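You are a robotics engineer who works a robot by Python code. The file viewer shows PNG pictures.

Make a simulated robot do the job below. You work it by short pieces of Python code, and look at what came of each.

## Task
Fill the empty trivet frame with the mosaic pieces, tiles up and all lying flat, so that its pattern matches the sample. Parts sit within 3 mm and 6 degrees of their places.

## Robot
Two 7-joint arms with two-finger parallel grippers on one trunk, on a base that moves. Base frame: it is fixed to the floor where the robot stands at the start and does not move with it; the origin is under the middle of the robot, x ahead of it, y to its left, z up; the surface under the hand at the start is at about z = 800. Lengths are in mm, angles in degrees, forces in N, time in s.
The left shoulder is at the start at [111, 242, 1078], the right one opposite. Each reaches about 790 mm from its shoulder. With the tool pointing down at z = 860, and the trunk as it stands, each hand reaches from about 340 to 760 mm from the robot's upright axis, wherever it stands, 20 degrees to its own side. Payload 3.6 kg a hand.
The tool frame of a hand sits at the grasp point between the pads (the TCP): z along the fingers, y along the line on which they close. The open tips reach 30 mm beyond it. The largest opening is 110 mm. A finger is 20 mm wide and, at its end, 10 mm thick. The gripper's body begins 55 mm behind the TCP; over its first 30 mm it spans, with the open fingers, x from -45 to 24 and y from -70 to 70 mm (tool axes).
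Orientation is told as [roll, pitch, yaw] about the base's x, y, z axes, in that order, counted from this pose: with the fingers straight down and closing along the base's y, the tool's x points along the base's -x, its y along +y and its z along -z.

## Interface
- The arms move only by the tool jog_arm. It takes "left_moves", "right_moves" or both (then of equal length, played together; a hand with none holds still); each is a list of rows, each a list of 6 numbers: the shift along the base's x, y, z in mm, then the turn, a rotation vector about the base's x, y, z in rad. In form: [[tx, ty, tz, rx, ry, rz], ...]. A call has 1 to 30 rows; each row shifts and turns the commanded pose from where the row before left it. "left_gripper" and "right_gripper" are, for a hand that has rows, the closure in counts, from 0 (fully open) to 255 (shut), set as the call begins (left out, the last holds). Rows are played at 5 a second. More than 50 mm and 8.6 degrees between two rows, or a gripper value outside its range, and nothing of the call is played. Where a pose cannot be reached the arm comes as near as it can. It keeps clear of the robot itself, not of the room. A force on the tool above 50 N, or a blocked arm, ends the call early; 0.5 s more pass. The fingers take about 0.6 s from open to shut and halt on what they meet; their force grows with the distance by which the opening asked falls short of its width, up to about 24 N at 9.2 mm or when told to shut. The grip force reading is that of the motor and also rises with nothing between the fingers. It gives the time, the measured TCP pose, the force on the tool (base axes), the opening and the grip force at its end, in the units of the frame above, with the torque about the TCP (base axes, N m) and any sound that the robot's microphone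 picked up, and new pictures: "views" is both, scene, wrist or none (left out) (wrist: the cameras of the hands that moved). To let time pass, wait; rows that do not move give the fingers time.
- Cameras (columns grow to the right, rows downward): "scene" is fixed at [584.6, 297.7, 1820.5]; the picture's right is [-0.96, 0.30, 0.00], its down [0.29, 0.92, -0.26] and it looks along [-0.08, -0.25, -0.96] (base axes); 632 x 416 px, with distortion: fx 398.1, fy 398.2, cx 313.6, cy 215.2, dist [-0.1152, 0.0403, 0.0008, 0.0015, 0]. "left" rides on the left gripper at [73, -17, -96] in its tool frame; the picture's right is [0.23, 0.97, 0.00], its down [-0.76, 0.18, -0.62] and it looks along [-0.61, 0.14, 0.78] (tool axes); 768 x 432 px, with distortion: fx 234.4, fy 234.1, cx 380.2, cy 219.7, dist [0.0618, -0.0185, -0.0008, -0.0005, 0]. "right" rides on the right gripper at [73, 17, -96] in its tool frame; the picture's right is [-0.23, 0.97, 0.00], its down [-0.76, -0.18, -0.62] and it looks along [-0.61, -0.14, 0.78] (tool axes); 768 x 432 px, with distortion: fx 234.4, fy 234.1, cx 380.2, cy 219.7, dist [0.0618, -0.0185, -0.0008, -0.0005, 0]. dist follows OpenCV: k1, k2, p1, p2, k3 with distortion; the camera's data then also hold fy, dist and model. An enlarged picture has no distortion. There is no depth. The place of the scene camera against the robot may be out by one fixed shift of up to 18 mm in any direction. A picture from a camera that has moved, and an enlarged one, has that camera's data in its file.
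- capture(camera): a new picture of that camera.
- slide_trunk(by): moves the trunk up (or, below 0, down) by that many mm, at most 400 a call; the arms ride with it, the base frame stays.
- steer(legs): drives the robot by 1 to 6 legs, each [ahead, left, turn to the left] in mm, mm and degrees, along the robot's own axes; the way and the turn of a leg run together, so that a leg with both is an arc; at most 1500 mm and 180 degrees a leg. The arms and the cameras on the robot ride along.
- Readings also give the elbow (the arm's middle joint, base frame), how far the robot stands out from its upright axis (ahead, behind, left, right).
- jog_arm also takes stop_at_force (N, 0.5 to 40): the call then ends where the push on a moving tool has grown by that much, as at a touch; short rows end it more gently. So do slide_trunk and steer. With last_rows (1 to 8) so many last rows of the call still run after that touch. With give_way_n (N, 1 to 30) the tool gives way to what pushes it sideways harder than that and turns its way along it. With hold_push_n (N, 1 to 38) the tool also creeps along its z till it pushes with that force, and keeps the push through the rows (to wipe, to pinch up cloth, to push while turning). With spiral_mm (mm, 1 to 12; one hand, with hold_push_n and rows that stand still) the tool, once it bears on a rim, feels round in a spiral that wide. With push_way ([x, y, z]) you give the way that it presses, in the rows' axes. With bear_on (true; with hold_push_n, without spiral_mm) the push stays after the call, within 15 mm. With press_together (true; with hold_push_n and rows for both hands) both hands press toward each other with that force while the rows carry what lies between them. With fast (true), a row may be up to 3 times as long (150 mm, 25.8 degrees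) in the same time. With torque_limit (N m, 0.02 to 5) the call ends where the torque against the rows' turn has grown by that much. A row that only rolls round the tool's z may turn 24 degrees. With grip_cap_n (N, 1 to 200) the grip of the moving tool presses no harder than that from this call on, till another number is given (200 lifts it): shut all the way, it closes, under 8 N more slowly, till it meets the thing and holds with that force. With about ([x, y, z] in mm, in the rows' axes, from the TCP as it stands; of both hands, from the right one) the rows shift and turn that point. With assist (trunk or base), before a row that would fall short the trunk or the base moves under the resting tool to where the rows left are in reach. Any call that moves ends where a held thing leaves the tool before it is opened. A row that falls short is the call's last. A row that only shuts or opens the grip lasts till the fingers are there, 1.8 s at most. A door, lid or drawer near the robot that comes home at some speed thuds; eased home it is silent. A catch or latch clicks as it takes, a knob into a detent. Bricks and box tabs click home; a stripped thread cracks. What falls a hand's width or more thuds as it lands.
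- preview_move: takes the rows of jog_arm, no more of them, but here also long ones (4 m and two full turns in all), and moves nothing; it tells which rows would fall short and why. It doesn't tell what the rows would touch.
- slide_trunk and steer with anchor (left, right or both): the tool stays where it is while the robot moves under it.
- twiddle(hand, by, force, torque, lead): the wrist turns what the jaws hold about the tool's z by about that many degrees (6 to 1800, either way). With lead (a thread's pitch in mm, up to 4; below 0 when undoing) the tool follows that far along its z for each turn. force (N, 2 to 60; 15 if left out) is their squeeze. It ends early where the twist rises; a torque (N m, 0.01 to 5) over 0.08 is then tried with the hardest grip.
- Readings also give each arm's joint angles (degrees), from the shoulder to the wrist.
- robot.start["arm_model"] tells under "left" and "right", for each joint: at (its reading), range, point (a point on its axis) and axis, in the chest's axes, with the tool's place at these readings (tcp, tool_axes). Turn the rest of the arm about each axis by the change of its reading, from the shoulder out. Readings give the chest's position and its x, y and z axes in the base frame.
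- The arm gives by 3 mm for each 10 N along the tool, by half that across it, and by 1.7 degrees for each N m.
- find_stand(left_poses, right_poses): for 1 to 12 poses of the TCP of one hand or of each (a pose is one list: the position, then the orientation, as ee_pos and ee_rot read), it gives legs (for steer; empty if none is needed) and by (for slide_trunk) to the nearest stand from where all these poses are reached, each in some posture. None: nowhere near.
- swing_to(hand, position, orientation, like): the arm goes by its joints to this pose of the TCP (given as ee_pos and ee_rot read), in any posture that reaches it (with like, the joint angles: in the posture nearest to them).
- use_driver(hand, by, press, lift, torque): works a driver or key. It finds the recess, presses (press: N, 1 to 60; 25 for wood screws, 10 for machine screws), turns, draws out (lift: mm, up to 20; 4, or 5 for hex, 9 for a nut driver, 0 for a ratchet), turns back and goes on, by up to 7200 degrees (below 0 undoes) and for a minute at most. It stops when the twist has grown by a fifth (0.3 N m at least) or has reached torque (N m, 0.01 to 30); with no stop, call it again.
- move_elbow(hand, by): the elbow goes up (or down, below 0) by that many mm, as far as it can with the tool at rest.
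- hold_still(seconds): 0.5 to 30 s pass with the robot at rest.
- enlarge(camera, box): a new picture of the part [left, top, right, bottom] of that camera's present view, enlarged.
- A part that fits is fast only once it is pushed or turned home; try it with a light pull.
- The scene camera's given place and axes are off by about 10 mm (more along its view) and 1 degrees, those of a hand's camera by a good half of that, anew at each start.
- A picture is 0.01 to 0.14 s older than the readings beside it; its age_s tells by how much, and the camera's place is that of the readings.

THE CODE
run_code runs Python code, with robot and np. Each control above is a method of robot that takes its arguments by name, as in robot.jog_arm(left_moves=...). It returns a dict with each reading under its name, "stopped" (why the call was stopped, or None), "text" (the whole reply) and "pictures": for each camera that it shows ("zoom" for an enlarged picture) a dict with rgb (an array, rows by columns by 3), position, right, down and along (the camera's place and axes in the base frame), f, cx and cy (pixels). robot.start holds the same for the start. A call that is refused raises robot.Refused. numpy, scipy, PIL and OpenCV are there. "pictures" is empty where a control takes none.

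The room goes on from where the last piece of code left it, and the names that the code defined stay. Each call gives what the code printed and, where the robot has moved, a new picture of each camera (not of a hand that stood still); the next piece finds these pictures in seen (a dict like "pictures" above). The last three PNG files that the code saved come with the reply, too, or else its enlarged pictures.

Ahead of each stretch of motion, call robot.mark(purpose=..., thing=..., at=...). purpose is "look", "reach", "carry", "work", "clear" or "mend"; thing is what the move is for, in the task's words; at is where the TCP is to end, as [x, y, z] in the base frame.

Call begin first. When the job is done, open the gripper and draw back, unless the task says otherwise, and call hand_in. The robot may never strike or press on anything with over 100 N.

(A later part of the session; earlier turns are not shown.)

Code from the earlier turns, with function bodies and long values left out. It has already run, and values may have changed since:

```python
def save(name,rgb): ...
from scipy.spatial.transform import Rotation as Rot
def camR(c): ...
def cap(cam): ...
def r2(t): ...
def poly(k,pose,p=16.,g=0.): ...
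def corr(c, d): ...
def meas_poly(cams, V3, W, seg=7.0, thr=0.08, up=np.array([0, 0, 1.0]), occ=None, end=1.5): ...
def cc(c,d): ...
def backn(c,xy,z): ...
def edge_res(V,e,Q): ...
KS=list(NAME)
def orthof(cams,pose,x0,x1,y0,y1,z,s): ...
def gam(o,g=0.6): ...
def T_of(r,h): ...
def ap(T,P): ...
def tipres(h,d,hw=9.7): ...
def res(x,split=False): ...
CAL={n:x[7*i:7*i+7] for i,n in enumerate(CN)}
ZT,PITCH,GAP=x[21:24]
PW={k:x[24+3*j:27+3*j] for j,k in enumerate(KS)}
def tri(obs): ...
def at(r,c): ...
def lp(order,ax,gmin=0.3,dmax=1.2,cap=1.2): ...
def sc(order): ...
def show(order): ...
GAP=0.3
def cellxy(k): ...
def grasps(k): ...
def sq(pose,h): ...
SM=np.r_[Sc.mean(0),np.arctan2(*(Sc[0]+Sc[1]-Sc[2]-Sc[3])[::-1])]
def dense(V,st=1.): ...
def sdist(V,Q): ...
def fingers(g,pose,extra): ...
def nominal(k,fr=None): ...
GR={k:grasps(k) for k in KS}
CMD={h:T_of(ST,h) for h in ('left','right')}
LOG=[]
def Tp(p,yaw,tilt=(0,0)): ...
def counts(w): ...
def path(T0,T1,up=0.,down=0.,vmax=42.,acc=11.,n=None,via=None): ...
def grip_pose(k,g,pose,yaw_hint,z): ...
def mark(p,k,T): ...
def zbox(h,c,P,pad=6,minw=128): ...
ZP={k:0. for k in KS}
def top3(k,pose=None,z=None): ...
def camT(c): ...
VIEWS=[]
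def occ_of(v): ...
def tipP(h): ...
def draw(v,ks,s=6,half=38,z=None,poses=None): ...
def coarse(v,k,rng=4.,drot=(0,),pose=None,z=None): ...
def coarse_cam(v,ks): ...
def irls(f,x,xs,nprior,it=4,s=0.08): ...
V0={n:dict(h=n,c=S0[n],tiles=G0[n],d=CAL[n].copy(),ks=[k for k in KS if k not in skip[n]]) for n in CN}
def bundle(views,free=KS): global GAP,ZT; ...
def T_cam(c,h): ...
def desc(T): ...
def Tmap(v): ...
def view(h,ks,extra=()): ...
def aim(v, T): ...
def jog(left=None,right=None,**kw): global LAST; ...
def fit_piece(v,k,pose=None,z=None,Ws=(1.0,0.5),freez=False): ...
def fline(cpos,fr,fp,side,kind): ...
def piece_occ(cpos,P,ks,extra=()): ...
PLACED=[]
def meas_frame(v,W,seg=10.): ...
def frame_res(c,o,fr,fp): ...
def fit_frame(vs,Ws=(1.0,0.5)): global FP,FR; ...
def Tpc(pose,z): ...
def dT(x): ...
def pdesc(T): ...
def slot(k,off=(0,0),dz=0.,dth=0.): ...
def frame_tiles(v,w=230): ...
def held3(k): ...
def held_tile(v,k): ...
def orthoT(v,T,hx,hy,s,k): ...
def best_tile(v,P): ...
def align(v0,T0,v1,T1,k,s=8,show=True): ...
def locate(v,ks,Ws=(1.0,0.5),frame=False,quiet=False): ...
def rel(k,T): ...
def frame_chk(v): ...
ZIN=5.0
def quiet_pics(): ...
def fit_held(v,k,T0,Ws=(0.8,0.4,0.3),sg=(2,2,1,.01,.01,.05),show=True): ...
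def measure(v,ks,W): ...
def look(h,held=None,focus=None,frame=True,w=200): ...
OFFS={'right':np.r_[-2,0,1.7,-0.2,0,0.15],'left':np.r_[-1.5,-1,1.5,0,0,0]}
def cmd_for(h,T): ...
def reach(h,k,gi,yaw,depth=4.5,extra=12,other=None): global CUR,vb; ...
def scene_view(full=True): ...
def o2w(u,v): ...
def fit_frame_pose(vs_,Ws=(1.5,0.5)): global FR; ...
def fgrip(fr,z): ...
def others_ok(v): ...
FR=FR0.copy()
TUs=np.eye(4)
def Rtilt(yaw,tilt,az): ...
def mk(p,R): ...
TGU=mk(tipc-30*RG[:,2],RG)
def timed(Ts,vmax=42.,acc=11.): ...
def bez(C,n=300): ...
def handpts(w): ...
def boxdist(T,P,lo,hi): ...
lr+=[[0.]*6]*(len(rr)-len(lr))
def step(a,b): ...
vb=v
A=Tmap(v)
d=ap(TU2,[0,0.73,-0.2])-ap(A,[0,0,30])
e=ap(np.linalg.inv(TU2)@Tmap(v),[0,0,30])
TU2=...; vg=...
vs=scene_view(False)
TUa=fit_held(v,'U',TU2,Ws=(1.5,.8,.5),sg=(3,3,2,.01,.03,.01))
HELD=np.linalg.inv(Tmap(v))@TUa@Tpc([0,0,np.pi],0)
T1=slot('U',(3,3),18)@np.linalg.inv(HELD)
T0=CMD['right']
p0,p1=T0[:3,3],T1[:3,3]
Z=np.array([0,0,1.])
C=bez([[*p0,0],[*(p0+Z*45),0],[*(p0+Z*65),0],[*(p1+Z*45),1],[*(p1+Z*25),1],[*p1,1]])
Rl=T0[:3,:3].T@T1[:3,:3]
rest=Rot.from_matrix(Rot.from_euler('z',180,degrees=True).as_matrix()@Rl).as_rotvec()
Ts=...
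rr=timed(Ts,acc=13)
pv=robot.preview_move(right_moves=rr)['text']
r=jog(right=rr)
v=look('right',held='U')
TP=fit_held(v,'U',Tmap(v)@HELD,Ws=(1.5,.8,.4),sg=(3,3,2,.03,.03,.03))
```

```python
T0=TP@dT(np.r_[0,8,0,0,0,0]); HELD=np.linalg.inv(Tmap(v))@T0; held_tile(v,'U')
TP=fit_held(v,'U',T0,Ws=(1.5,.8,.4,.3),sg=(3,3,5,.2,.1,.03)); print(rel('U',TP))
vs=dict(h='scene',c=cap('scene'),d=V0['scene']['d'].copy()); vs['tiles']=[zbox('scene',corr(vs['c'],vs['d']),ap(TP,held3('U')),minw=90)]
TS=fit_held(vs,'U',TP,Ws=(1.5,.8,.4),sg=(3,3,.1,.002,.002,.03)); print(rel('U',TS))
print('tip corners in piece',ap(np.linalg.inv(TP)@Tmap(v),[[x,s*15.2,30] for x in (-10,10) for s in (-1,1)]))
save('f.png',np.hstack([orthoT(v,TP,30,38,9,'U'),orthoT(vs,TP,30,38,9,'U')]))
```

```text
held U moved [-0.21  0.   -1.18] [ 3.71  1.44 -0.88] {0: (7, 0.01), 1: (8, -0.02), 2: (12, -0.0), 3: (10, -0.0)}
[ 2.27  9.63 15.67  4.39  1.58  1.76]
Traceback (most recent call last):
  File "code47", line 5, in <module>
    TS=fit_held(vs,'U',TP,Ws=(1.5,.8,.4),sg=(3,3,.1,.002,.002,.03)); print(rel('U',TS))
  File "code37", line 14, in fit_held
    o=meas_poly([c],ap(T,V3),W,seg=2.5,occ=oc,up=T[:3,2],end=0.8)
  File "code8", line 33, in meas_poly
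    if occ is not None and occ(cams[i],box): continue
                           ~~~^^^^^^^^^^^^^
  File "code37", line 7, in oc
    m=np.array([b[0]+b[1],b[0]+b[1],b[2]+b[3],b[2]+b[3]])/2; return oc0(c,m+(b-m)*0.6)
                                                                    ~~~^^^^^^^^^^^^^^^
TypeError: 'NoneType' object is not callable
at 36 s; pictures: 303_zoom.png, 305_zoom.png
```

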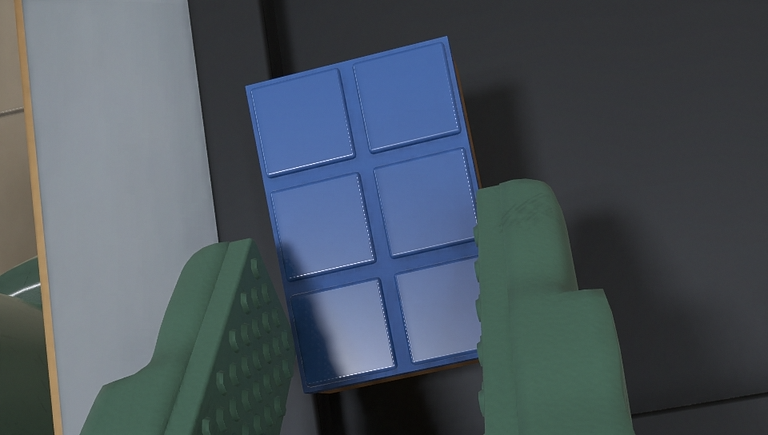

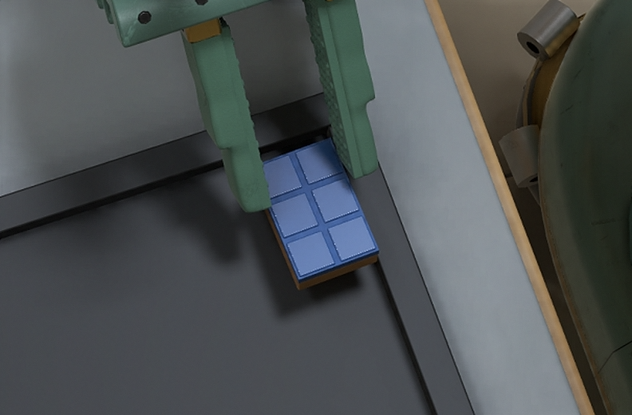

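```python
_occ_of=occ_of
def occ_of(v): return (lambda c,P: False) if v['h']=='scene' else _occ_of(v)
TS=fit_held(vs,'U',TP,Ws=(1.5,.8,.4),sg=(3,3,.1,.002,.002,.03)); print(rel('U',TS))
print('tip corners in piece',ap(np.linalg.inv(TP)@Tmap(v),[[x,s*15.2,30] for x in (-10,10) for s in (-1,1)]))
save('f.png',np.hstack([orthoT(v,TP,30,38,9,'U'),orthoT(vs,TP,30,38,9,'U')]))
```

```text
held U moved [ 0.24 -0.01  0.02] [-0.12  0.01  0.07] {0: (11, 0.07), 1: (12, 0.01), 2: (12, 0.03), 3: (16, 0.02), 102: (8, 0.02)}
[ 2.51  9.63 15.68  4.28  1.58  1.84]
tip corners in piece [[-15.2735 -16.3894  -4.2858]
 [ 15.1042 -17.0883  -3.3537]
 [-15.325   -1.2281   8.7576]
 [ 15.0527  -1.9269   9.6898]]
at 36 s; pictures: f.png
```

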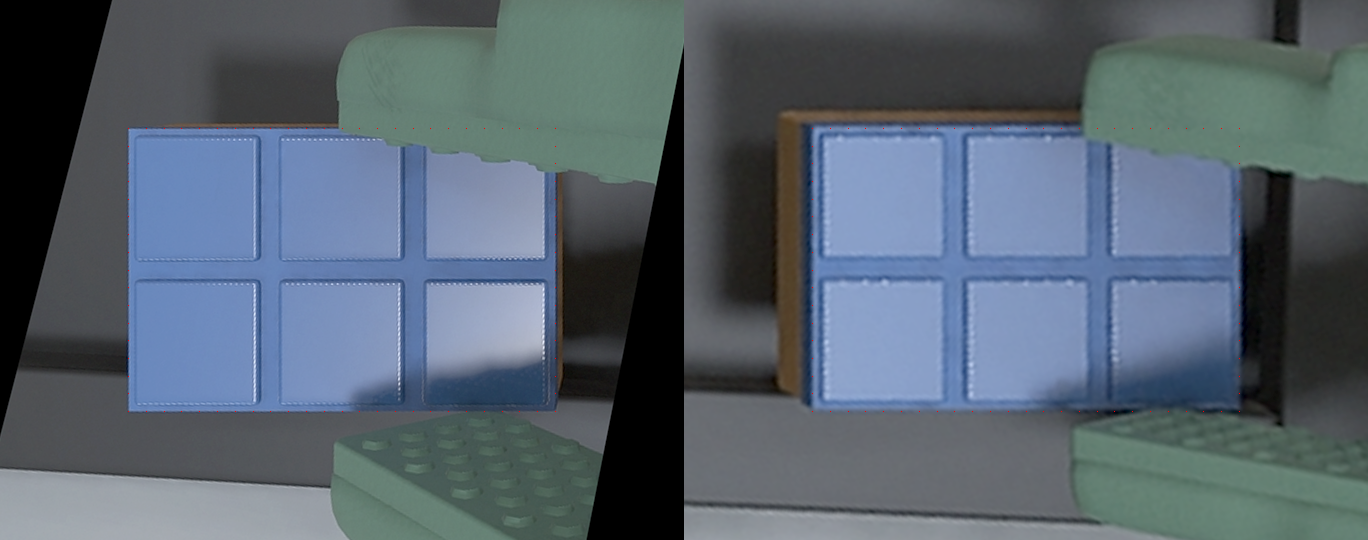

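```python
HELD=np.linalg.inv(Tmap(v))@TP
T1=slot('U',(1.2,1.2),2.0)@np.linalg.inv(HELD)
mark('mend','U',T1)
r=jog(right=path(CMD['right'],aim(v,T1),acc=3)); assert not r['stopped']
v=look('right',held='U'); TP=fit_held(v,'U',Tmap(v)@HELD,Ws=(1.5,.8,.4,.3),sg=(3,3,3,.1,.05,.03)); print(rel('U',TP)); frame_chk(v)
save('f.png',orthoT(v,TP,30,38,6,'U'))
```

```text
right t 38.0 n 6 cmd [434.45 -10.55 855.57  40.79  -1.31 -88.72] F [0.0, 0.3, 0.0] w 30.4 grip 16.9
right n 71 med 0.011 tool [433.15 -10.91 856.57  40.85  -1.4  -88.68] -cmd [-1.3  -0.36  1.    0.06 -0.09  0.04]
  marks H 5
held U moved [-0.01 -0.02  0.02] [ 0.02 -0.04 -0.03] {0: (7, 0.0), 1: (8, -0.0), 2: (12, -0.0), 3: (10, 0.0)}
[ 1.65  2.01  2.37  0.12 -0.2  -0.08]
frame {(0, 0): (8, 0.01), (0, 1): (8, -0.0), (2, 0): (10, 0.0), (2, 1): (3, 0.0), (3, 0): (8, 0.01)}
at 38 s; pictures: scene, right, f.png
```

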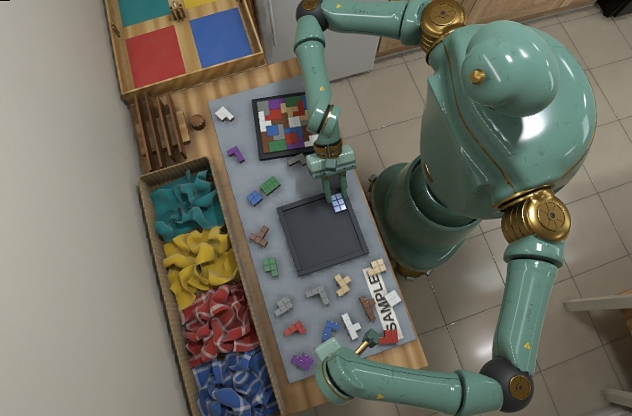

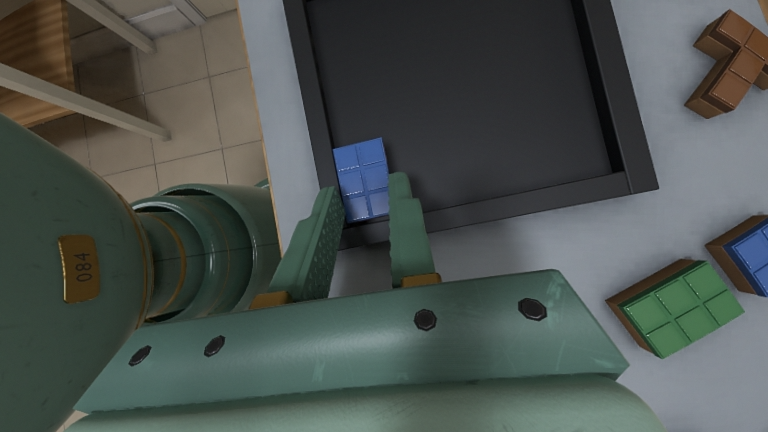

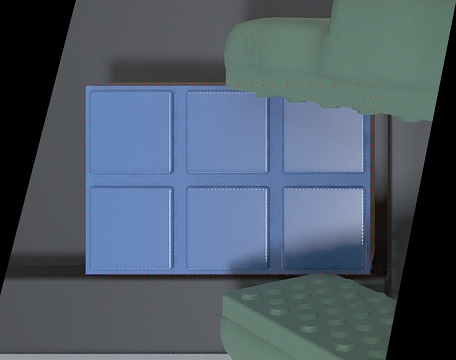

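```python
T1=slot('U',(0.05,0.1),1.0); T1[:3,:3]=TP[:3,:3]; T1=T1@np.linalg.inv(HELD)
r=jog(right=path(CMD['right'],aim(v,T1),n=2)); assert not r['stopped']
v=look('right',held='U'); TP=fit_held(v,'U',Tmap(v)@HELD,Ws=(.8,.4,.3),sg=(3,3,3,.1,.05,.03)); print(rel('U',TP)); frame_chk(v)
```

```text
right t 38.6 n 2 cmd [432.86 -12.53 854.21  40.81  -1.35 -88.72] F [0.3, -1.1, -0.6] w 30.4 grip 16.6
right n 72 med 0.014 tool [431.8  -13.25 855.64  40.9   -1.41 -88.66] -cmd [-1.06 -0.72  1.43  0.09 -0.06  0.06]
  marks H 5
held U moved [-0.02 -0.01 -0.09] [ 0.28 -0.13 -0.07] {0: (9, -0.01), 1: (8, -0.01), 2: (12, -0.0), 3: (10, -0.0)}
[ 0.23 -0.27  1.35  0.43 -0.31 -0.11]
frame {(0, 0): (8, 0.01), (0, 1): (9, 0.01), (2, 0): (10, -0.0), (2, 1): (2, -0.0), (3, 0): (9, 0.02)}
at 39 s; pictures: scene
```

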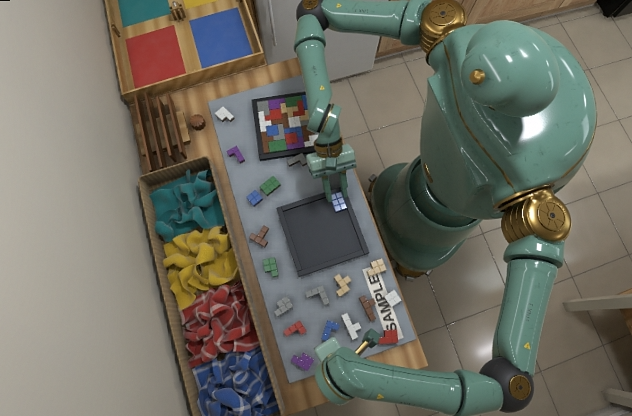

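```python
def release(h,k,w):
    global v
    mark('clear',k,Tmap(v)); r=jog(**{h:[[0.]*6],h+'_gripper':counts(w)})
    PW[k]=np.r_[TP[:2,3],np.radians(pdesc(TP)[5])]; ZP[k]=ZIN
    if k not in PLACED: PLACED.append(k)
    v=look(h,focus=k); frame_chk(v)
    p=coarse(v,k,rng=1.2,drot=(-1,-.5,0,.5,1)); T=fit_held(v,k,Tpc(p,ZT+ZIN),sg=(2,2,2,.03,.03,.05),bottom=False); print('free fit',rel(k,T))
    p=fit_piece(v,k,p,Ws=(.5,.3)); PW[k]=p[0]; print('LIES',k,rel(k,Tpc(p[0],p[1])),p[2:])
    save('f.png',orthoT(v,Tpc(p[0],p[1]),40,40,8,k))
_fit_held=fit_held
def fit_held(v,k,T0,Ws=(0.8,0.4,0.3),sg=(2,2,1,.01,.01,.05),show=True,bottom=True):
    oc0=occ_of(v); V=poly(k,[0,0,0],16,GAP); V3=held3(k); x=np.zeros(6); c=best_tile(v,ap(T0,np.r_[V3,V3-[0,0,13]]))
    def oc(c,b):
        m=np.array([b[0]+b[1],b[0]+b[1],b[2]+b[3],b[2]+b[3]])/2; return oc0(c,m+(b-m)*0.6)
    dd=np.roll(V,-1,0)-V; N=np.c_[dd[:,1],-dd[:,0]]/np.linalg.norm(dd,axis=1)[:,None]; nb=[j for j in PLACED if j!=k]
    for W in Ws:
        T=T0@dT(x); Ti0=np.linalg.inv(T); cp=ap(Ti0,c['position']); tn=((cp[:2]-V)*N).sum(1)/(cp[2]+13)
        def ocb(c,b):
            if not bottom: return True
            q=ap(Ti0,b[[0,2]]); Q=np.concatenate([(q+(cp-q)*t/(cp[2]+13))[:,:2] for t in (0,3,6,9,13.5)])
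            if b[0,2]<ZT+1.5:
                u=np.abs(((b+(c['position']-b)*((ZT+1.5-b[:,2])/(c['position'][2]-b[:,2]))[:,None])[:,:2]-FR[:2])@r2(FR[2])).max(1)
                if ((u>80)&(u<100)).any(): return True
            return oc0(c,b) or sdist(V,Q).min()<1.0 or piece_occ(c['position'],b,nb)
        o=meas_poly([c],ap(T,V3),W,seg=2.5,occ=oc,up=T[:3,2],end=0.8)
        ob=meas_poly([c],ap(T,V3-[0,0,12.6]),W+.15,seg=3.5,occ=ocb,up=T[:3,2],end=2,thr=0.2); ob=ob[tn[ob[:,0].astype(int)]>0.17]
        z=np.r_[np.zeros(len(o)),np.full(len(ob),-13.)]; off=np.r_[np.zeros(len(o)),np.interp(tn[ob[:,0].astype(int)],[.15,.3,.45,1.2],[-.12,-.18,-.24,-.25])]
        t_=tn[o[:,0].astype(int)]; wt=np.r_[np.where((t_>0.003)&(t_<0.1),0.2,1),np.full(len(ob),0.7)]
        o=np.r_[o,ob]; D=np.c_[o[:,1:3]*c['f0']/c['f'],np.ones(len(o))]@camR(c)
        def f(x):
            Ti=np.linalg.inv(T0@dT(x)); p=ap(Ti,c['position']); d=D@Ti[:3,:3].T; Q=p+d*((z-p[2])/d[:,2])[:,None]
            return np.r_[(edge_res(V,o[:,0],Q[:,:2])-off)*wt,x/np.array(sg)*0.08]
        x=irls(f,x,np.r_[1,1,1,.01,.01,.01],6,s=0.05)
    r=f(x)[:-6]/wt; E=o[:,0]+100*(z<0)
    if show: print('held',k,'moved',x[:3].round(2),np.degrees(x[3:]).round(2),{int(e):(int((E==e).sum()),round(float(np.median(r[E==e])),2)) for e in np.unique(E)})
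    return T0@dT(x)
release('right','U',43.4)
```

```text
right t 39.3 n 1 cmd [432.86 -12.53 854.21  40.81  -1.35 -88.72] F [0.0, 0.3, -0.2] w 43.2 grip 0.1
NOTE None {'left_mean force': [-0.01, -0.1, 0.06], 'right_mean force': [-0.13, 0.39, 0.24]}
right n 74 med 0.014 tool [431.85 -12.91 855.4   40.89  -1.35 -88.69] -cmd [-1.01 -0.38  1.19  0.08  0.    0.03]
  marks HU 5
frame {(0, 0): (9, 0.0), (0, 1): (10, 0.0), (2, 0): (9, -0.01), (2, 1): (4, 0.01), (3, 0): (8, 0.02)}
held U moved [-0.14  0.09 -0.28] [ 0.02 -0.07  0.1 ] {0: (12, 0.0), 1: (18, -0.01), 2: (12, -0.0), 3: (18, -0.0)}
free fit [ 0.09 -0.38 -0.28  0.02 -0.07 -0.01]
LIES U [ 0.12 -0.43  0.   -0.    0.    0.03] (36, np.float64(0.042))
at 39 s; pictures: scene, right, f.png
```

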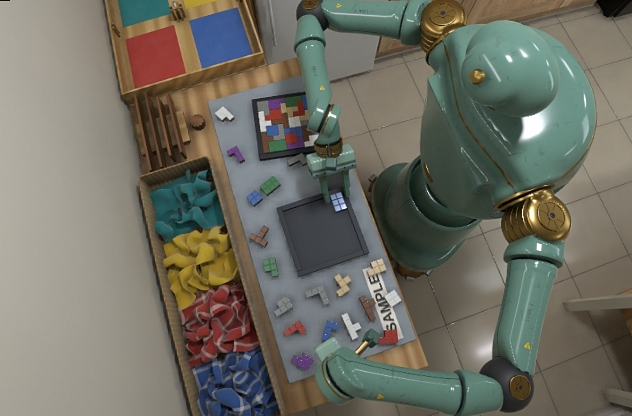

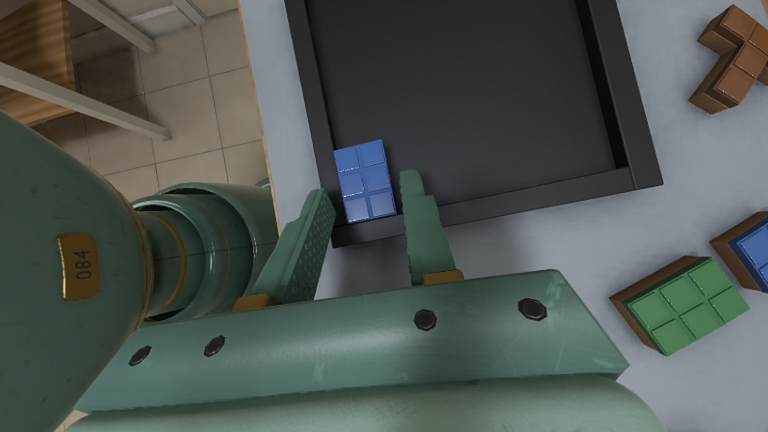

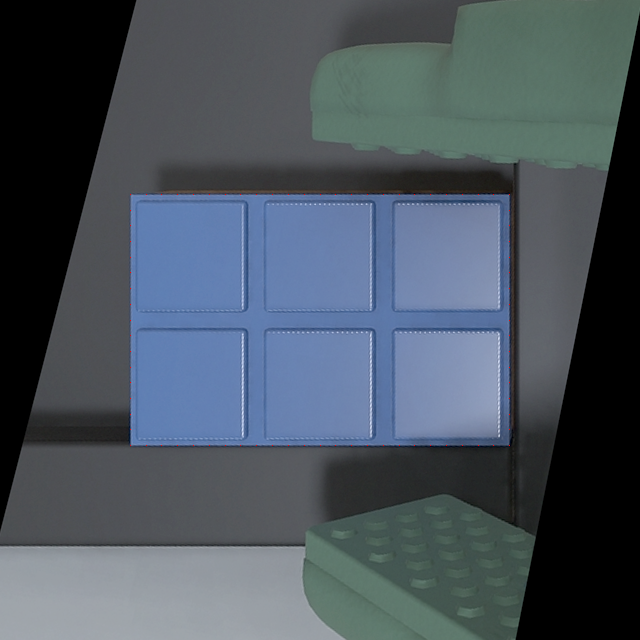

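```python
ZIN=4.9; ZP['U']=ZIN
def obstacles(excl=()):
    O=[(k,poly(k,PW[k],16,GAP),ZT+ZP[k]+.5) for k in KS if k not in excl]
    for i in range(4): O.append(('rail',np.array([[94,-94],[94,94],[80.2,94],[80.2,-94]])@r2(FR[2]+i*np.pi/2).T+FR[:2],ZT+.7))
    O+=[('sample',sq(SM,95),ZT+.7),('sample',sq(SM,81),ZT+5.5),('basket',np.array([[900,-190],[900,470],[708,470],[719,-190]],float),875),('knob',sq(np.array([734,-328,0.]),18),826)]
    return O
def clearance(Ts,w,held=None,excl=()):
    hp=handpts(w); P=[ap(T,hp[(hp[:,2]>19)|(np.abs(hp[:,1])>w/2+9)]) for T in Ts]
    if held:
        B=dense(poly(held,[0,0,0],16,GAP),4); B=np.c_[B,np.full(len(B),-13.2)]; P+=[ap(T@HELD,B) for T in Ts]
    P=np.concatenate(P); best=(99,'')
    for n,V,z in obstacles(set(excl)|{held}):
        Q=P[(P[:,2]<z+10)&(P[:,:2]>V.min(0)-10).all(1)&(P[:,:2]<V.max(0)+10).all(1)]
        if len(Q):
            d=sdist(V,Q[:,:2]); dz=Q[:,2]-z; D=np.where((d>0)&(dz>0),np.hypot(d,dz),np.maximum(d,dz)); best=min(best,(round(float(D.min()),1),n))
    return best
TIP=np.array([0,0,30.])
def arc(T0,T1,up,down):
    p0,p1=ap(T0,TIP),ap(T1,TIP); Z=np.array([0,0,1.]); rv=Rot.from_matrix(T1[:3,:3]@T0[:3,:3].T).as_rotvec()
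    C=bez([[*p0,0],[*(p0+Z*up*.8),0],[*(p0+Z*up),0],[*(p1+Z*down),1],[*(p1+Z*down*.8),1],[*p1,1]]); out=[]
    for c in C:
        R=Rot.from_rotvec(rv*c[3]).as_matrix()@T0[:3,:3]; out.append(mk(c[:3]-R@TIP,R))
    return out
def to_map(h,T):
    C=T.copy(); C[:3,3]+=OFFS[h][:3]; return C
WPREV={'right':31.4,'left':0.}
def reach(h,k,gi,yaw,depth=5.,extra=12,other=None,sym=0,up=40):
    global CUR,vb
    PW[k]=PW[k]+[0,0,np.radians(sym)]
    g=GR[k][gi]; TG=grip_pose(k,g,PW[k],yaw,ZT+30-depth); CUR=dict(h=h,k=k,g=g,TG=TG)
    w=g['w']+extra; w1=max(w,WPREV[h]+8); T1=cmd_for(h,TG); split=False
    if w1>w and clearance([TG],w1,excl=[k])[0]<3.5:
        split=True; T1=T1.copy(); T1[2,3]+=20
    Ts=arc(CMD[h],T1,up,50 if not split else 25); cl=clearance([to_map(h,T) for T in Ts[12::3]],w1); print('opening',w1,'split',split,'clearance',cl); assert cl[0]>2.4
    kw={h:timed(Ts)}
    if other: kw.update(other)
    pv=robot.preview_move(**{a+'_moves':list(b)+[[0.]*6]*(max(map(len,kw.values()))-len(b)) for a,b in kw.items()})['text']; assert 'every row' in pv,pv
    mark('reach',k,TG); r=jog(**kw,**{h+'_gripper':counts(w1)}); assert not r['stopped']
    WPREV[h]=0.
    if split:
        assert clearance([TG],w,excl=[k])[0]>2
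        r=jog(**{h:path(CMD[h],cmd_for(h,TG),acc=5),h+'_gripper':counts(w)}); assert not r['stopped']
    return grasp_err()
def grasp_err():
    global vb
    vb=look(CUR['h'],focus=CUR['k']); A=Tmap(vb); e=desc(A)-desc(CUR['TG']); e[5]=(e[5]+180)%360-180
    e[:3]=(ap(A,TIP)-ap(CUR['TG'],TIP))@CUR['TG'][:3,:3]; print('grasp error (tool axes, +z deeper)',e.round(2)); return e
e=reach('right','Q',1,-62)
```

```text
opening 43.4 split False clearance (5.9, 'Q')
right t 42.6 n 15 cmd [ 660.5  -326.89  847.15    0.2    -0.    -62.1 ] F [1.0, 0.5, 0.3] w 43.2 grip 0.0
right n 35 med 0.007 tool [ 659.62 -326.64  849.09   -0.03    0.18  -61.96] -cmd [-0.88  0.25  1.94 -0.23  0.18  0.14]
  marks Q 2
grasp error (tool axes, +z deeper) [-0.27  1.02 -0.24 -0.03  0.18 -0.01]
at 43 s; pictures: scene, right
```

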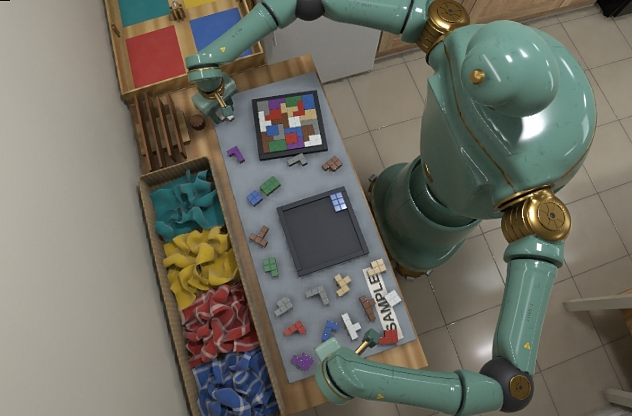

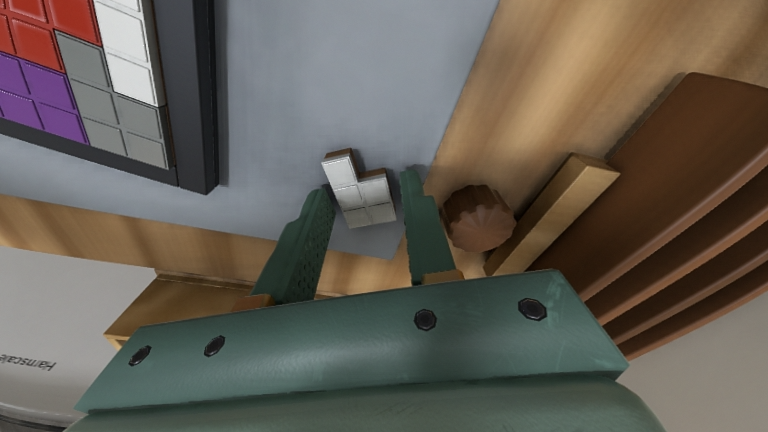

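```python
OFFS['right']=np.r_[-1.6,0.2,1.7,-0.15,0.05,0.15]
def grip(sq_=7):
    global HELD,vg
    h,k,g=CUR['h'],CUR['k'],CUR['g']
    r=jog(**{h:[[0.]*6],h+'_gripper':counts(g['w']-sq_)}); assert abs(r[h+'_gripper_width']-g['w']+1)<1.5 and r[h+'_finger_force']>8
    vg=view(h,'',[np.r_[top3(k),top3(k)-[0,0,13]]]); Tc=camT(corr(vb['c'],vb['d'])); D=np.linalg.inv(camT(vg['c']))@Tc
    vg['d']=np.r_[D[:3,3],Rot.from_matrix(D[:3,:3]).as_rotvec(),CAL[h][6]]
    A=Tmap(vg); T0=Tpc(PW[k],ZT+0.3); y=A[:3,1]; T0[:3,3]+=y*((ap(A,TIP)-ap(T0,[*g['g'],0]))@y)*[1,1,0]
    T=fit_held(vg,k,T0,Ws=(1.2,.6,.3)); HELD=np.linalg.inv(A)@T; print('tip in piece',ap(np.linalg.inv(HELD),TIP).round(2),g['g']); WPREV[h]=g['w']; quiet_pics()
def see(sg=(.3,.3,.3,.005,.005,.01),Ws=(.8,.4,.3)):
    global v,TP,HELD
    h,k=CUR['h'],CUR['k']; v=look(h,held=k); TP=fit_held(v,k,Tmap(v)@HELD,Ws=Ws,sg=sg); HELD=np.linalg.inv(Tmap(v))@TP
    frame_chk(v); print('AT',k,rel(k,TP),'tips over rest top',(ap(Tmap(v),[[x,y,30] for x in (-10,10) for y in (-v['w']/2-10,v['w']/2+10)])[:,2].min()-ZT-ZIN).round(2))
    save('f.png',orthoT(v,TP,45,45,7,k))
def carry(off,dz,up=55,down=35):
    h,k=CUR['h'],CUR['k']; T1=slot(k,off,dz)@np.linalg.inv(HELD)
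    Ts=arc(CMD[h],cmd_for(h,T1),up,down); cl=clearance([to_map(h,T) for T in Ts[12::3]],CUR['g']['w'],held=k); print('clearance',cl); assert cl[0]>1.9
    rows=timed(Ts); pv=robot.preview_move(**{h+'_moves':rows})['text']; assert 'every row' in pv,pv
    mark('carry',k,slot(k,(0,0),3)@np.linalg.inv(HELD)); r=jog(**{h:rows}); assert not r['stopped']; see()
grip(); carry((1.2,-1.2),12)
```

```text
right t 43.2 n 1 cmd [ 660.5  -326.89  847.15    0.2    -0.    -62.1 ] F [-0.3, 0.1, 0.8] w 30.6 grip 15.5
NOTE None {'left_mean force': [-0.21, 0.01, 0.13], 'right_mean force': [-0.16, -0.08, -0.32]}
held Q moved [-0.23 -0.22 -0.34] [-0.28 -0.13 -0.02] {1: (5, -0.01), 2: (6, -0.01), 3: (6, -0.0), 4: (7, -0.01), 5: (9, 0.0), 101: (3, 0.15), 102: (3, -0.02), 103: (3, 0.0)}
tip in piece [-0.05 -1.34 -4.72] [ 0.  -1.6]
clearance (4.2, 'rail')
right t 47.6 n 20 cmd [ 436.74  134.53  864.33    0.61    0.03 -178.69] F [0.0, -0.2, -0.3] w 30.6 grip 15.1
right n 145 med 0.037 tool [ 434.54  134.68  866.23    0.51    0.22 -178.22] -cmd [-2.2   0.15  1.9  -0.1   0.19  0.47]
  marks ABMNU 8
held Q moved [ 0.02  0.   -0.04] [-0.05  0.1   0.04] {1: (5, -0.0), 2: (6, -0.01), 3: (6, 0.0), 4: (8, -0.0), 5: (9, 0.0), 101: (3, -0.01), 102: (3, -0.0), 103: (3, -0.02)}
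frame {(1, 0): (5, -0.01), (1, 1): (2, 0.0), (2, 0): (10, -0.06), (3, 0): (4, 0.07)}
AT Q [ 0.56 -1.22 12.16 -0.01  0.24  0.35] tips over rest top 7.22
at 48 s; pictures: scene, right, f.png
```

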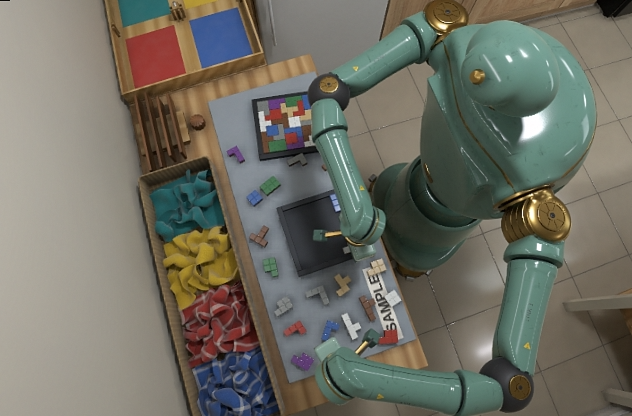

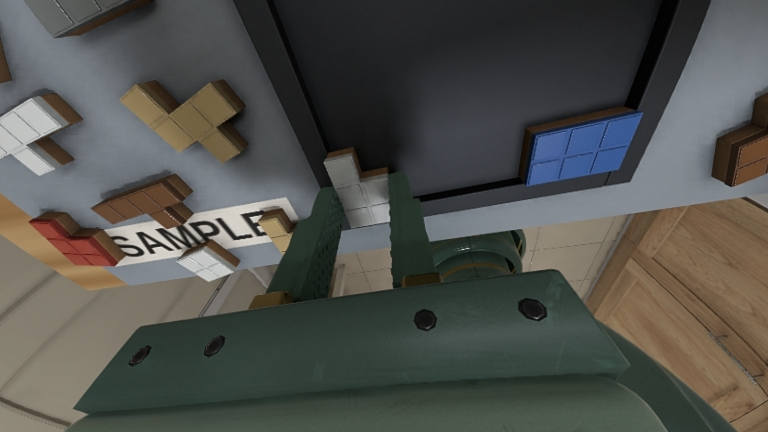

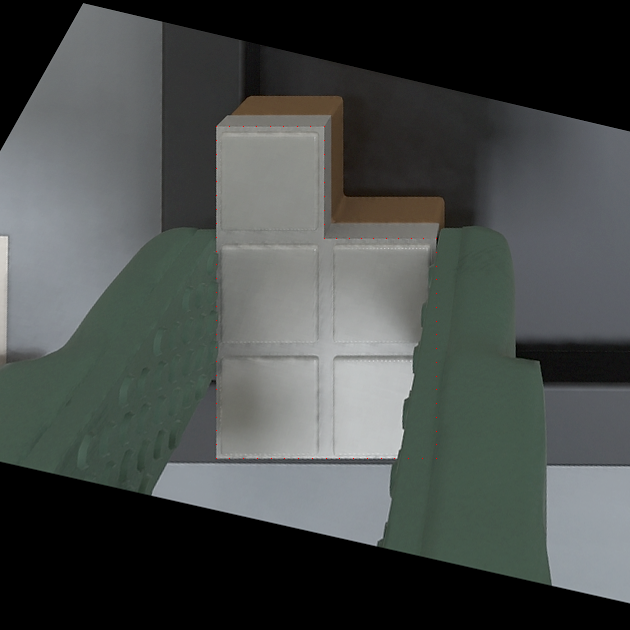

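```python
def lower(off,dz,dth=0.,level=True,acc=3,still=1,n=None,**kw):
    h,k=CUR['h'],CUR['k']; T1=slot(k,off,dz,np.radians(dth))
    if not level: 
        e=pdesc(TP); T1[:3,:3]=Rot.from_euler('zyx',[pdesc(T1)[5],e[4],e[3]],degrees=True).as_matrix()
    r=jog(**{h:path(CMD[h],aim(v,T1@np.linalg.inv(HELD)),acc=acc,n=n)+[[0.]*6]*still},**kw); 
    if r['stopped']: CMD[h]=cmd_for(h,T_cam(cap(h),h))
    see()
lower((-0.1,0.1),1.3)
```

```text
right t 48.7 n 5 cmd [ 435.94  135.83  853.46    0.61   -0.21 -179.04] F [-0.5, -0.9, 0.0] w 30.6 grip 14.7
right n 138 med 0.026 tool [ 433.98  135.31  855.78    0.44    0.22 -178.68] -cmd [-1.96 -0.52  2.32 -0.17  0.43  0.36]
  marks ABMNU 8
held Q moved [-0.01  0.01 -0.03] [-0.01  0.03  0.  ] {1: (5, -0.0), 2: (6, -0.0), 3: (6, 0.0), 4: (8, 0.0), 5: (9, -0.0), 101: (3, -0.01), 102: (3, -0.0), 103: (3, -0.01)}
frame {(1, 0): (7, 0.0), (1, 1): (4, 0.01), (2, 0): (11, -0.01), (3, 1): (3, -0.32)}
AT Q [ 0.   -0.59  1.68 -0.09  0.27 -0.1 ] tips over rest top -3.2
at 49 s; pictures: scene, right, f.png
```

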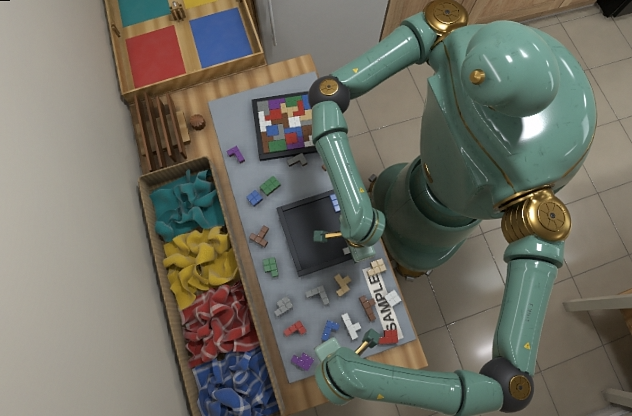

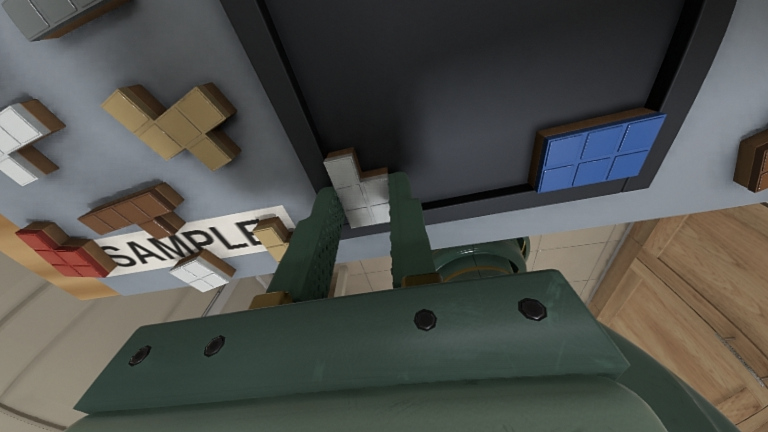

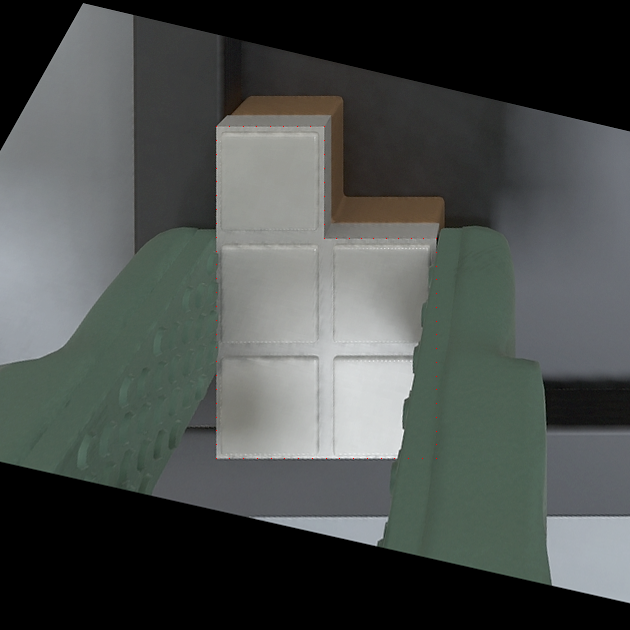

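```python
lower((-0.1,0.15),1.3,level=False,n=1,still=0)
```

```text
right t 49.2 n 1 cmd [ 435.83  136.56  853.08    0.61   -0.21 -178.94] F [-0.6, -0.7, 0.0] w 30.6 grip 15.5
right n 135 med 0.034 tool [ 434.04  136.35  855.14    0.37    0.29 -178.67] -cmd [-1.79 -0.21  2.06 -0.24  0.5   0.27]
  marks ABMNU 8
held Q moved [ 0.01 -0.01 -0.01] [-0.01  0.01  0.  ] {1: (5, -0.0), 2: (6, -0.0), 3: (6, 0.0), 4: (8, 0.0), 5: (9, -0.0), 101: (3, -0.01), 102: (3, -0.0), 103: (3, -0.01)}
frame {(1, 0): (5, 0.0), (1, 1): (3, -0.01), (2, 0): (10, -0.0), (3, 1): (3, -0.2)}
AT Q [ 0.06  0.41  1.04 -0.16  0.34 -0.09] tips over rest top -3.82
at 49 s; pictures: scene, f.png
```

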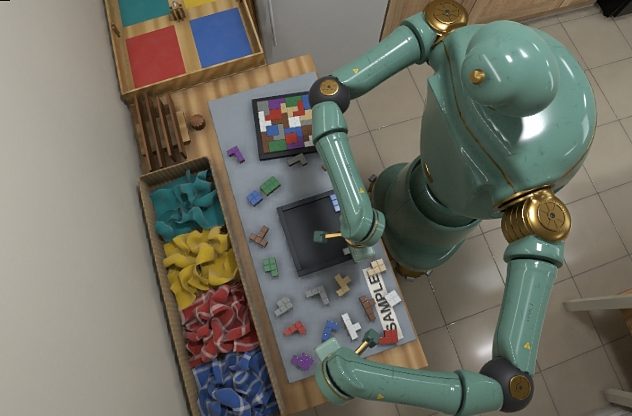

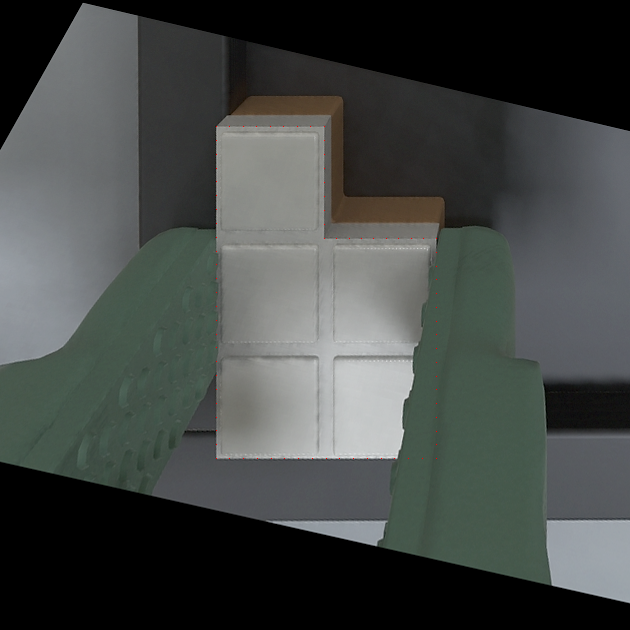

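```python
release('right','Q',43.4)
d=rel('Q',Tpc(PW['Q'],ZT+ZIN))
if np.abs(d[:2]).max()<0.7: e=reach('right','R',0,-157)
```

```text
right t 49.8 n 1 cmd [ 435.83  136.56  853.08    0.61   -0.21 -178.94] F [0.1, 0.4, 0.7] w 43.5 grip 0.0
NOTE None {'left_mean force': [0.27, 0.13, -0.12], 'right_mean force': [0.16, -0.6, -0.16]}
right n 135 med 0.031 tool [ 434.23  136.89  855.54    0.21   -0.23 -178.62] -cmd [-1.6   0.33  2.46 -0.4  -0.02  0.32]
  marks ABMNQU 8
frame {(1, 0): (7, -0.0), (1, 1): (3, -0.0), (2, 0): (10, -0.01), (3, 1): (3, -0.31)}
held Q moved [ 0.09 -0.04  0.27] [-0.13 -0.06  0.11] {0: (10, 0.02), 1: (6, -0.0), 2: (6, -0.0), 3: (6, 0.0), 4: (18, -0.0), 5: (12, -0.0)}
free fit [-0.25  0.38  0.27 -0.13 -0.07  0.02]
LIES Q [-0.42  0.45  0.   -0.    0.    0.02] (32, np.float64(0.017))
opening 43.4 split False clearance (5.5, 'Q')
right t 52.4 n 11 cmd [ 413.67  -90.83  847.15    0.15   -0.05 -157.  ] F [1.0, -0.5, -0.3] w 43.5 grip 0.0
right n 57 med 0.016 tool [ 413.02  -90.89  849.04    0.08    0.03 -156.65] -cmd [-0.65 -0.06  1.89 -0.07  0.08  0.35]
  marks GRU 4
grasp error (tool axes, +z deeper) [ 0.78  0.57 -0.19  0.08  0.03  0.2 ]
at 52 s; pictures: scene, right, f.png
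```

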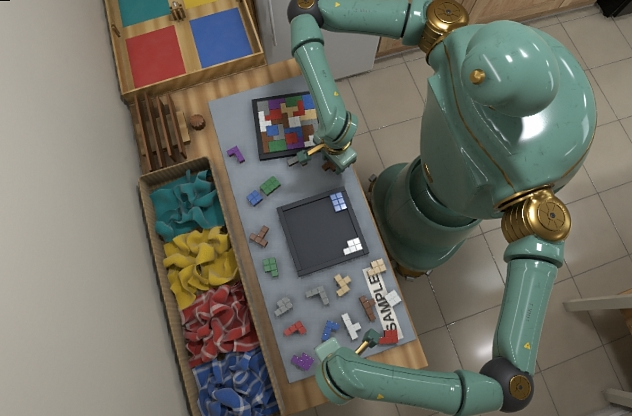

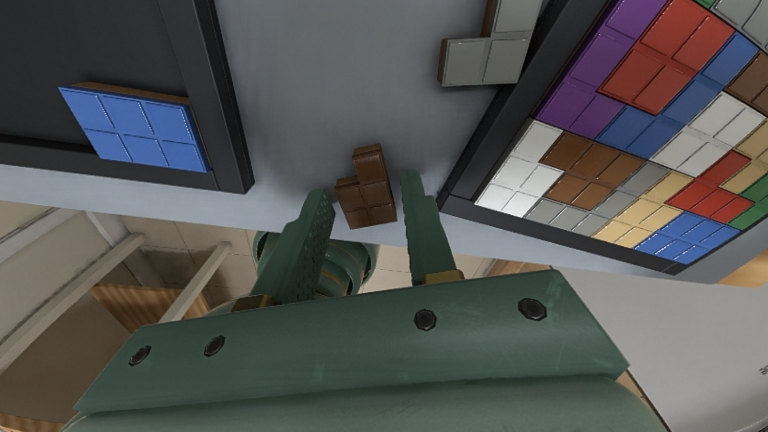

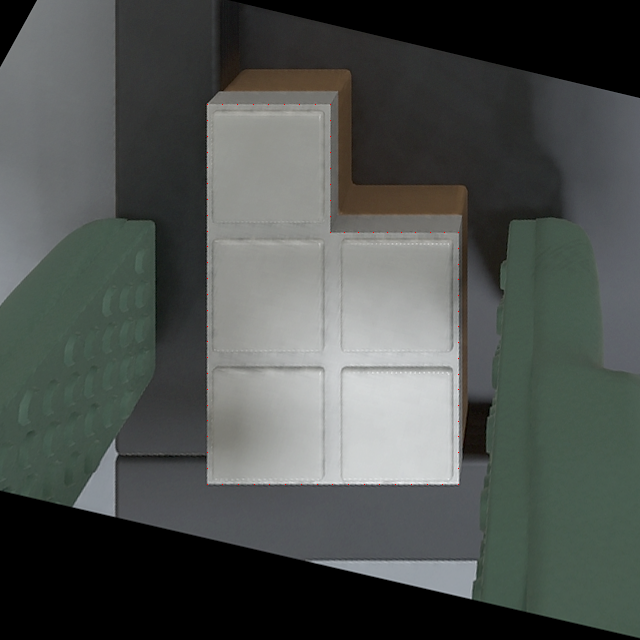

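```python
np.set_printoptions(precision=2)
for w in VIEWS:
    if 'ob' in w and w['h']=='right':
        print(w.get('t'),desc(w['cmd']).round(0),'map-cam',desc(Tmap(w))-desc(w['T']),'tip-cmd',ap(Tmap(w),TIP)-ap(w['cmd'],TIP),np.array(w['q']))
for c,r in LOG: print(r['t'],r['chest position'],r['robot x, y, heading'],end=' | ')
```

```text
None [657. -98. 868.  -0.  -0. -93.] map-cam [-0.15  0.42 -0.19  0.07 -0.03  0.05] tip-cmd [-1.71 -0.07  1.13] [ 109.    10.  -104.2   53.3 -108.3   97.8  -75. ]
None [659. -97. 848.  -0.   0. -93.] map-cam [-0.62  0.82  1.12 -0.08 -0.07  0.07] tip-cmd [-1.54 -0.68  1.96] [ 107.     9.  -104.7   51.4 -108.7   96.3  -75. ]
None [659. -97. 848.  -0.   0. -93.] map-cam [-0.83  1.02  0.97 -0.06 -0.05  0.07] tip-cmd [-1.95 -0.6   1.87] [ 107.     9.  -104.7   51.4 -108.6   96.4  -75.1]
None [ 435.   20.  864.    0.    1. -179.] map-cam [-1.23  0.16  0.63  0.01  0.03  0.03] tip-cmd [-2.38  0.51  1.21] [ 102.3   10.4  -91.6  103.8 -126.4  107.    58.5]
None [ 434.   19.  854.    0.    0. -179.] map-cam [-0.96  0.76  1.1   0.    0.16 -0.02] tip-cmd [-2.4   0.85  2.18] [ 101.8   10.2  -92.6  103.8 -127.2  106.6   58.9]
None [ 434.   18.  853.    0.    0. -179.] map-cam [-0.91  0.64 -0.08  0.02  0.   -0.08] tip-cmd [-2.39  0.52  1.75] [ 101.6   10.5  -92.7  104.2 -127.4  106.4   59.1]
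None [ 434.   18.  853.    0.    0. -179.] map-cam [-0.8   0.71 -0.04  0.02  0.   -0.08] tip-cmd [-2.38  0.09  1.64] [ 101.6   10.6  -92.7  104.3 -127.3  106.4   59.1]
23.1 [ 550. -161.  889.    0.   -0. -119.] map-cam [-1.45  0.54  1.27 -0.02  0.1  -0.02] tip-cmd [-1.93  0.87  1.81] [ 114.3   34.4 -102.4   96.3 -113.1   98.5  -30.8]
36.3 [437.  -4. 867.  45.   1. -88.] map-cam [-1.35 -0.21 -0.49  0.03  0.01 -0.04] tip-cmd [-1.66 -1.17  0.7 ] [  87.9   39.5  -85.4  120.1 -107.8   54.9  -31.1]
38.0 [434. -11. 856.  41.  -1. -89.] map-cam [-0.8   1.09 -0.06  0.05 -0.03  0.02] tip-cmd [-1.25 -0.34  1.03] [  90.4   39.3  -89.2  121.9 -114.3   56.2  -24.8]
38.6 [433. -13. 854.  41.  -1. -89.] map-cam [-0.8  -0.16  0.98 -0.02  0.01  0.15] tip-cmd [-1.04 -0.69  1.47] [  90.2   39.8  -89.2  122.3 -114.4   56.   -24.9]
39.3 [433. -13. 854.  41.  -1. -89.] map-cam [-0.79 -0.18  0.83 -0.02  0.01  0.16] tip-cmd [-1.01 -0.36  1.22] [  90.2   39.7  -89.2  122.2 -114.4   56.1  -24.9]
42.6 [ 660. -327.  847.    0.   -0.  -62.] map-cam [-0.29  0.87  0.93 -0.19  0.06  0.15] tip-cmd [-0.97  0.13  1.94] [ 109.3   34.8 -108.6   56.6 -106.1   94.3 -126.3]
47.6 [ 437.  135.  864.    1.    0. -179.] map-cam [-0.86 -0.28  0.76  0.07  0.02  0.08] tip-cmd [-2.29  0.09  1.91] [ 102.1  -10.8  -91.1   80.3 -126.7  107.4   55.1]
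48.7 [ 436.  136.  853.    1.   -0. -179.] map-cam [-0.66 -0.39  0.95 -0.01  0.06 -0.05] tip-cmd [-2.18 -0.61  2.32] [ 100.9  -10.9  -91.8   80.2 -127.4  106.5   56. ]
49.2 [ 436.  137.  853.    1.   -0. -179.] map-cam [-0.56  0.38  0.82  0.   -0.03  0.04] tip-cmd [-2.05 -0.34  2.06] [ 100.8  -11.2  -91.9   79.7 -127.3  106.5   55.9]
49.8 [ 436.  137.  853.    1.   -0. -179.] map-cam [-0.28 -0.78 -0.22 -0.02 -0.07  0.12] tip-cmd [-1.58  0.13  2.45] [ 101.   -11.4  -92.    79.8 -127.6  106.5   56.1]
52.4 [ 414.  -91.  847.    0.   -0. -157.] map-cam [-0.49 -0.35  1.59  0.2   0.01 -0.01] tip-cmd [-0.69 -0.09  1.89] [ 104.    31.   -96.9  122.7 -126.3  101.7   37.1]
4.5 [92.6, -0.3, 1083.8] [0.1, -0.7, 0.1] | 5.6 [92.7, -0.4, 1083.7] [0.1, -0.7, 0.1] | 6.4 [92.8, -0.3, 1083.7] [0.1, -0.7, 0.1] | 10.0 [92.9, -0.4, 1083.3] [0.1, -0.7, 0.1] | 11.0 [92.9, -0.2, 1083.3] [0.1, -0.7, 0.1] | 11.8 [92.9, -0.3, 1083.3] [0.1, -0.7, 0.1] | 12.5 [92.9, -0.3, 1083.3] [0.1, -0.7, 0.1] | 15.0 [91.7, 0.9, 1082.9] [0.1, -0.8, 0.1] | 17.9 [92.1, 0.9, 1082.8] [0.1, -0.7, 0.1] | 21.7 [92.8, 0.1, 1082.7] [0.1, -0.7, 0.1] | 23.1 [93.1, -0.3, 1081.9] [0.1, -0.7, 0.1] | 28.3 [93.1, -0.2, 1081.9] [0.1, -0.7, 0.1] | 29.4 [93.0, -0.3, 1081.9] [0.1, -0.7, 0.1] | 30.7 [92.9, -0.2, 1081.9] [0.1, -0.7, 0.1] | 36.3 [93.1, -0.2, 1081.7] [0.1, -0.7, 0.1] | 38.0 [93.0, -0.1, 1081.8] [0.1, -0.7, 0.1] | 38.6 [93.1, -0.2, 1081.8] [0.1, -0.7, 0.1] | 39.3 [93.1, -0.2, 1081.8] [0.1, -0.7, 0.1] | 42.6 [93.1, -0.3, 1081.8] [0.1, -0.7, 0.1] | 43.2 [93.2, -0.3, 1081.8] [0.1, -0.7, 0.1] | 47.6 [93.1, -0.1, 1081.8] [0.1, -0.7, 0.1] | 48.7 [93.1, 0.0, 1081.8] [0.1, -0.7, 0.1] | 49.2 [93.1, -0.1, 1081.8] [0.1, -0.7, 0.1] | 49.8 [93.1, -0.1, 1081.8] [0.1, -0.7, 0.1] | 52.4 [93.1, -0.2, 1081.8] [0.1, -0.7, 0.1] |
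at 52 s; pictures: none, as the robot has not moved
```

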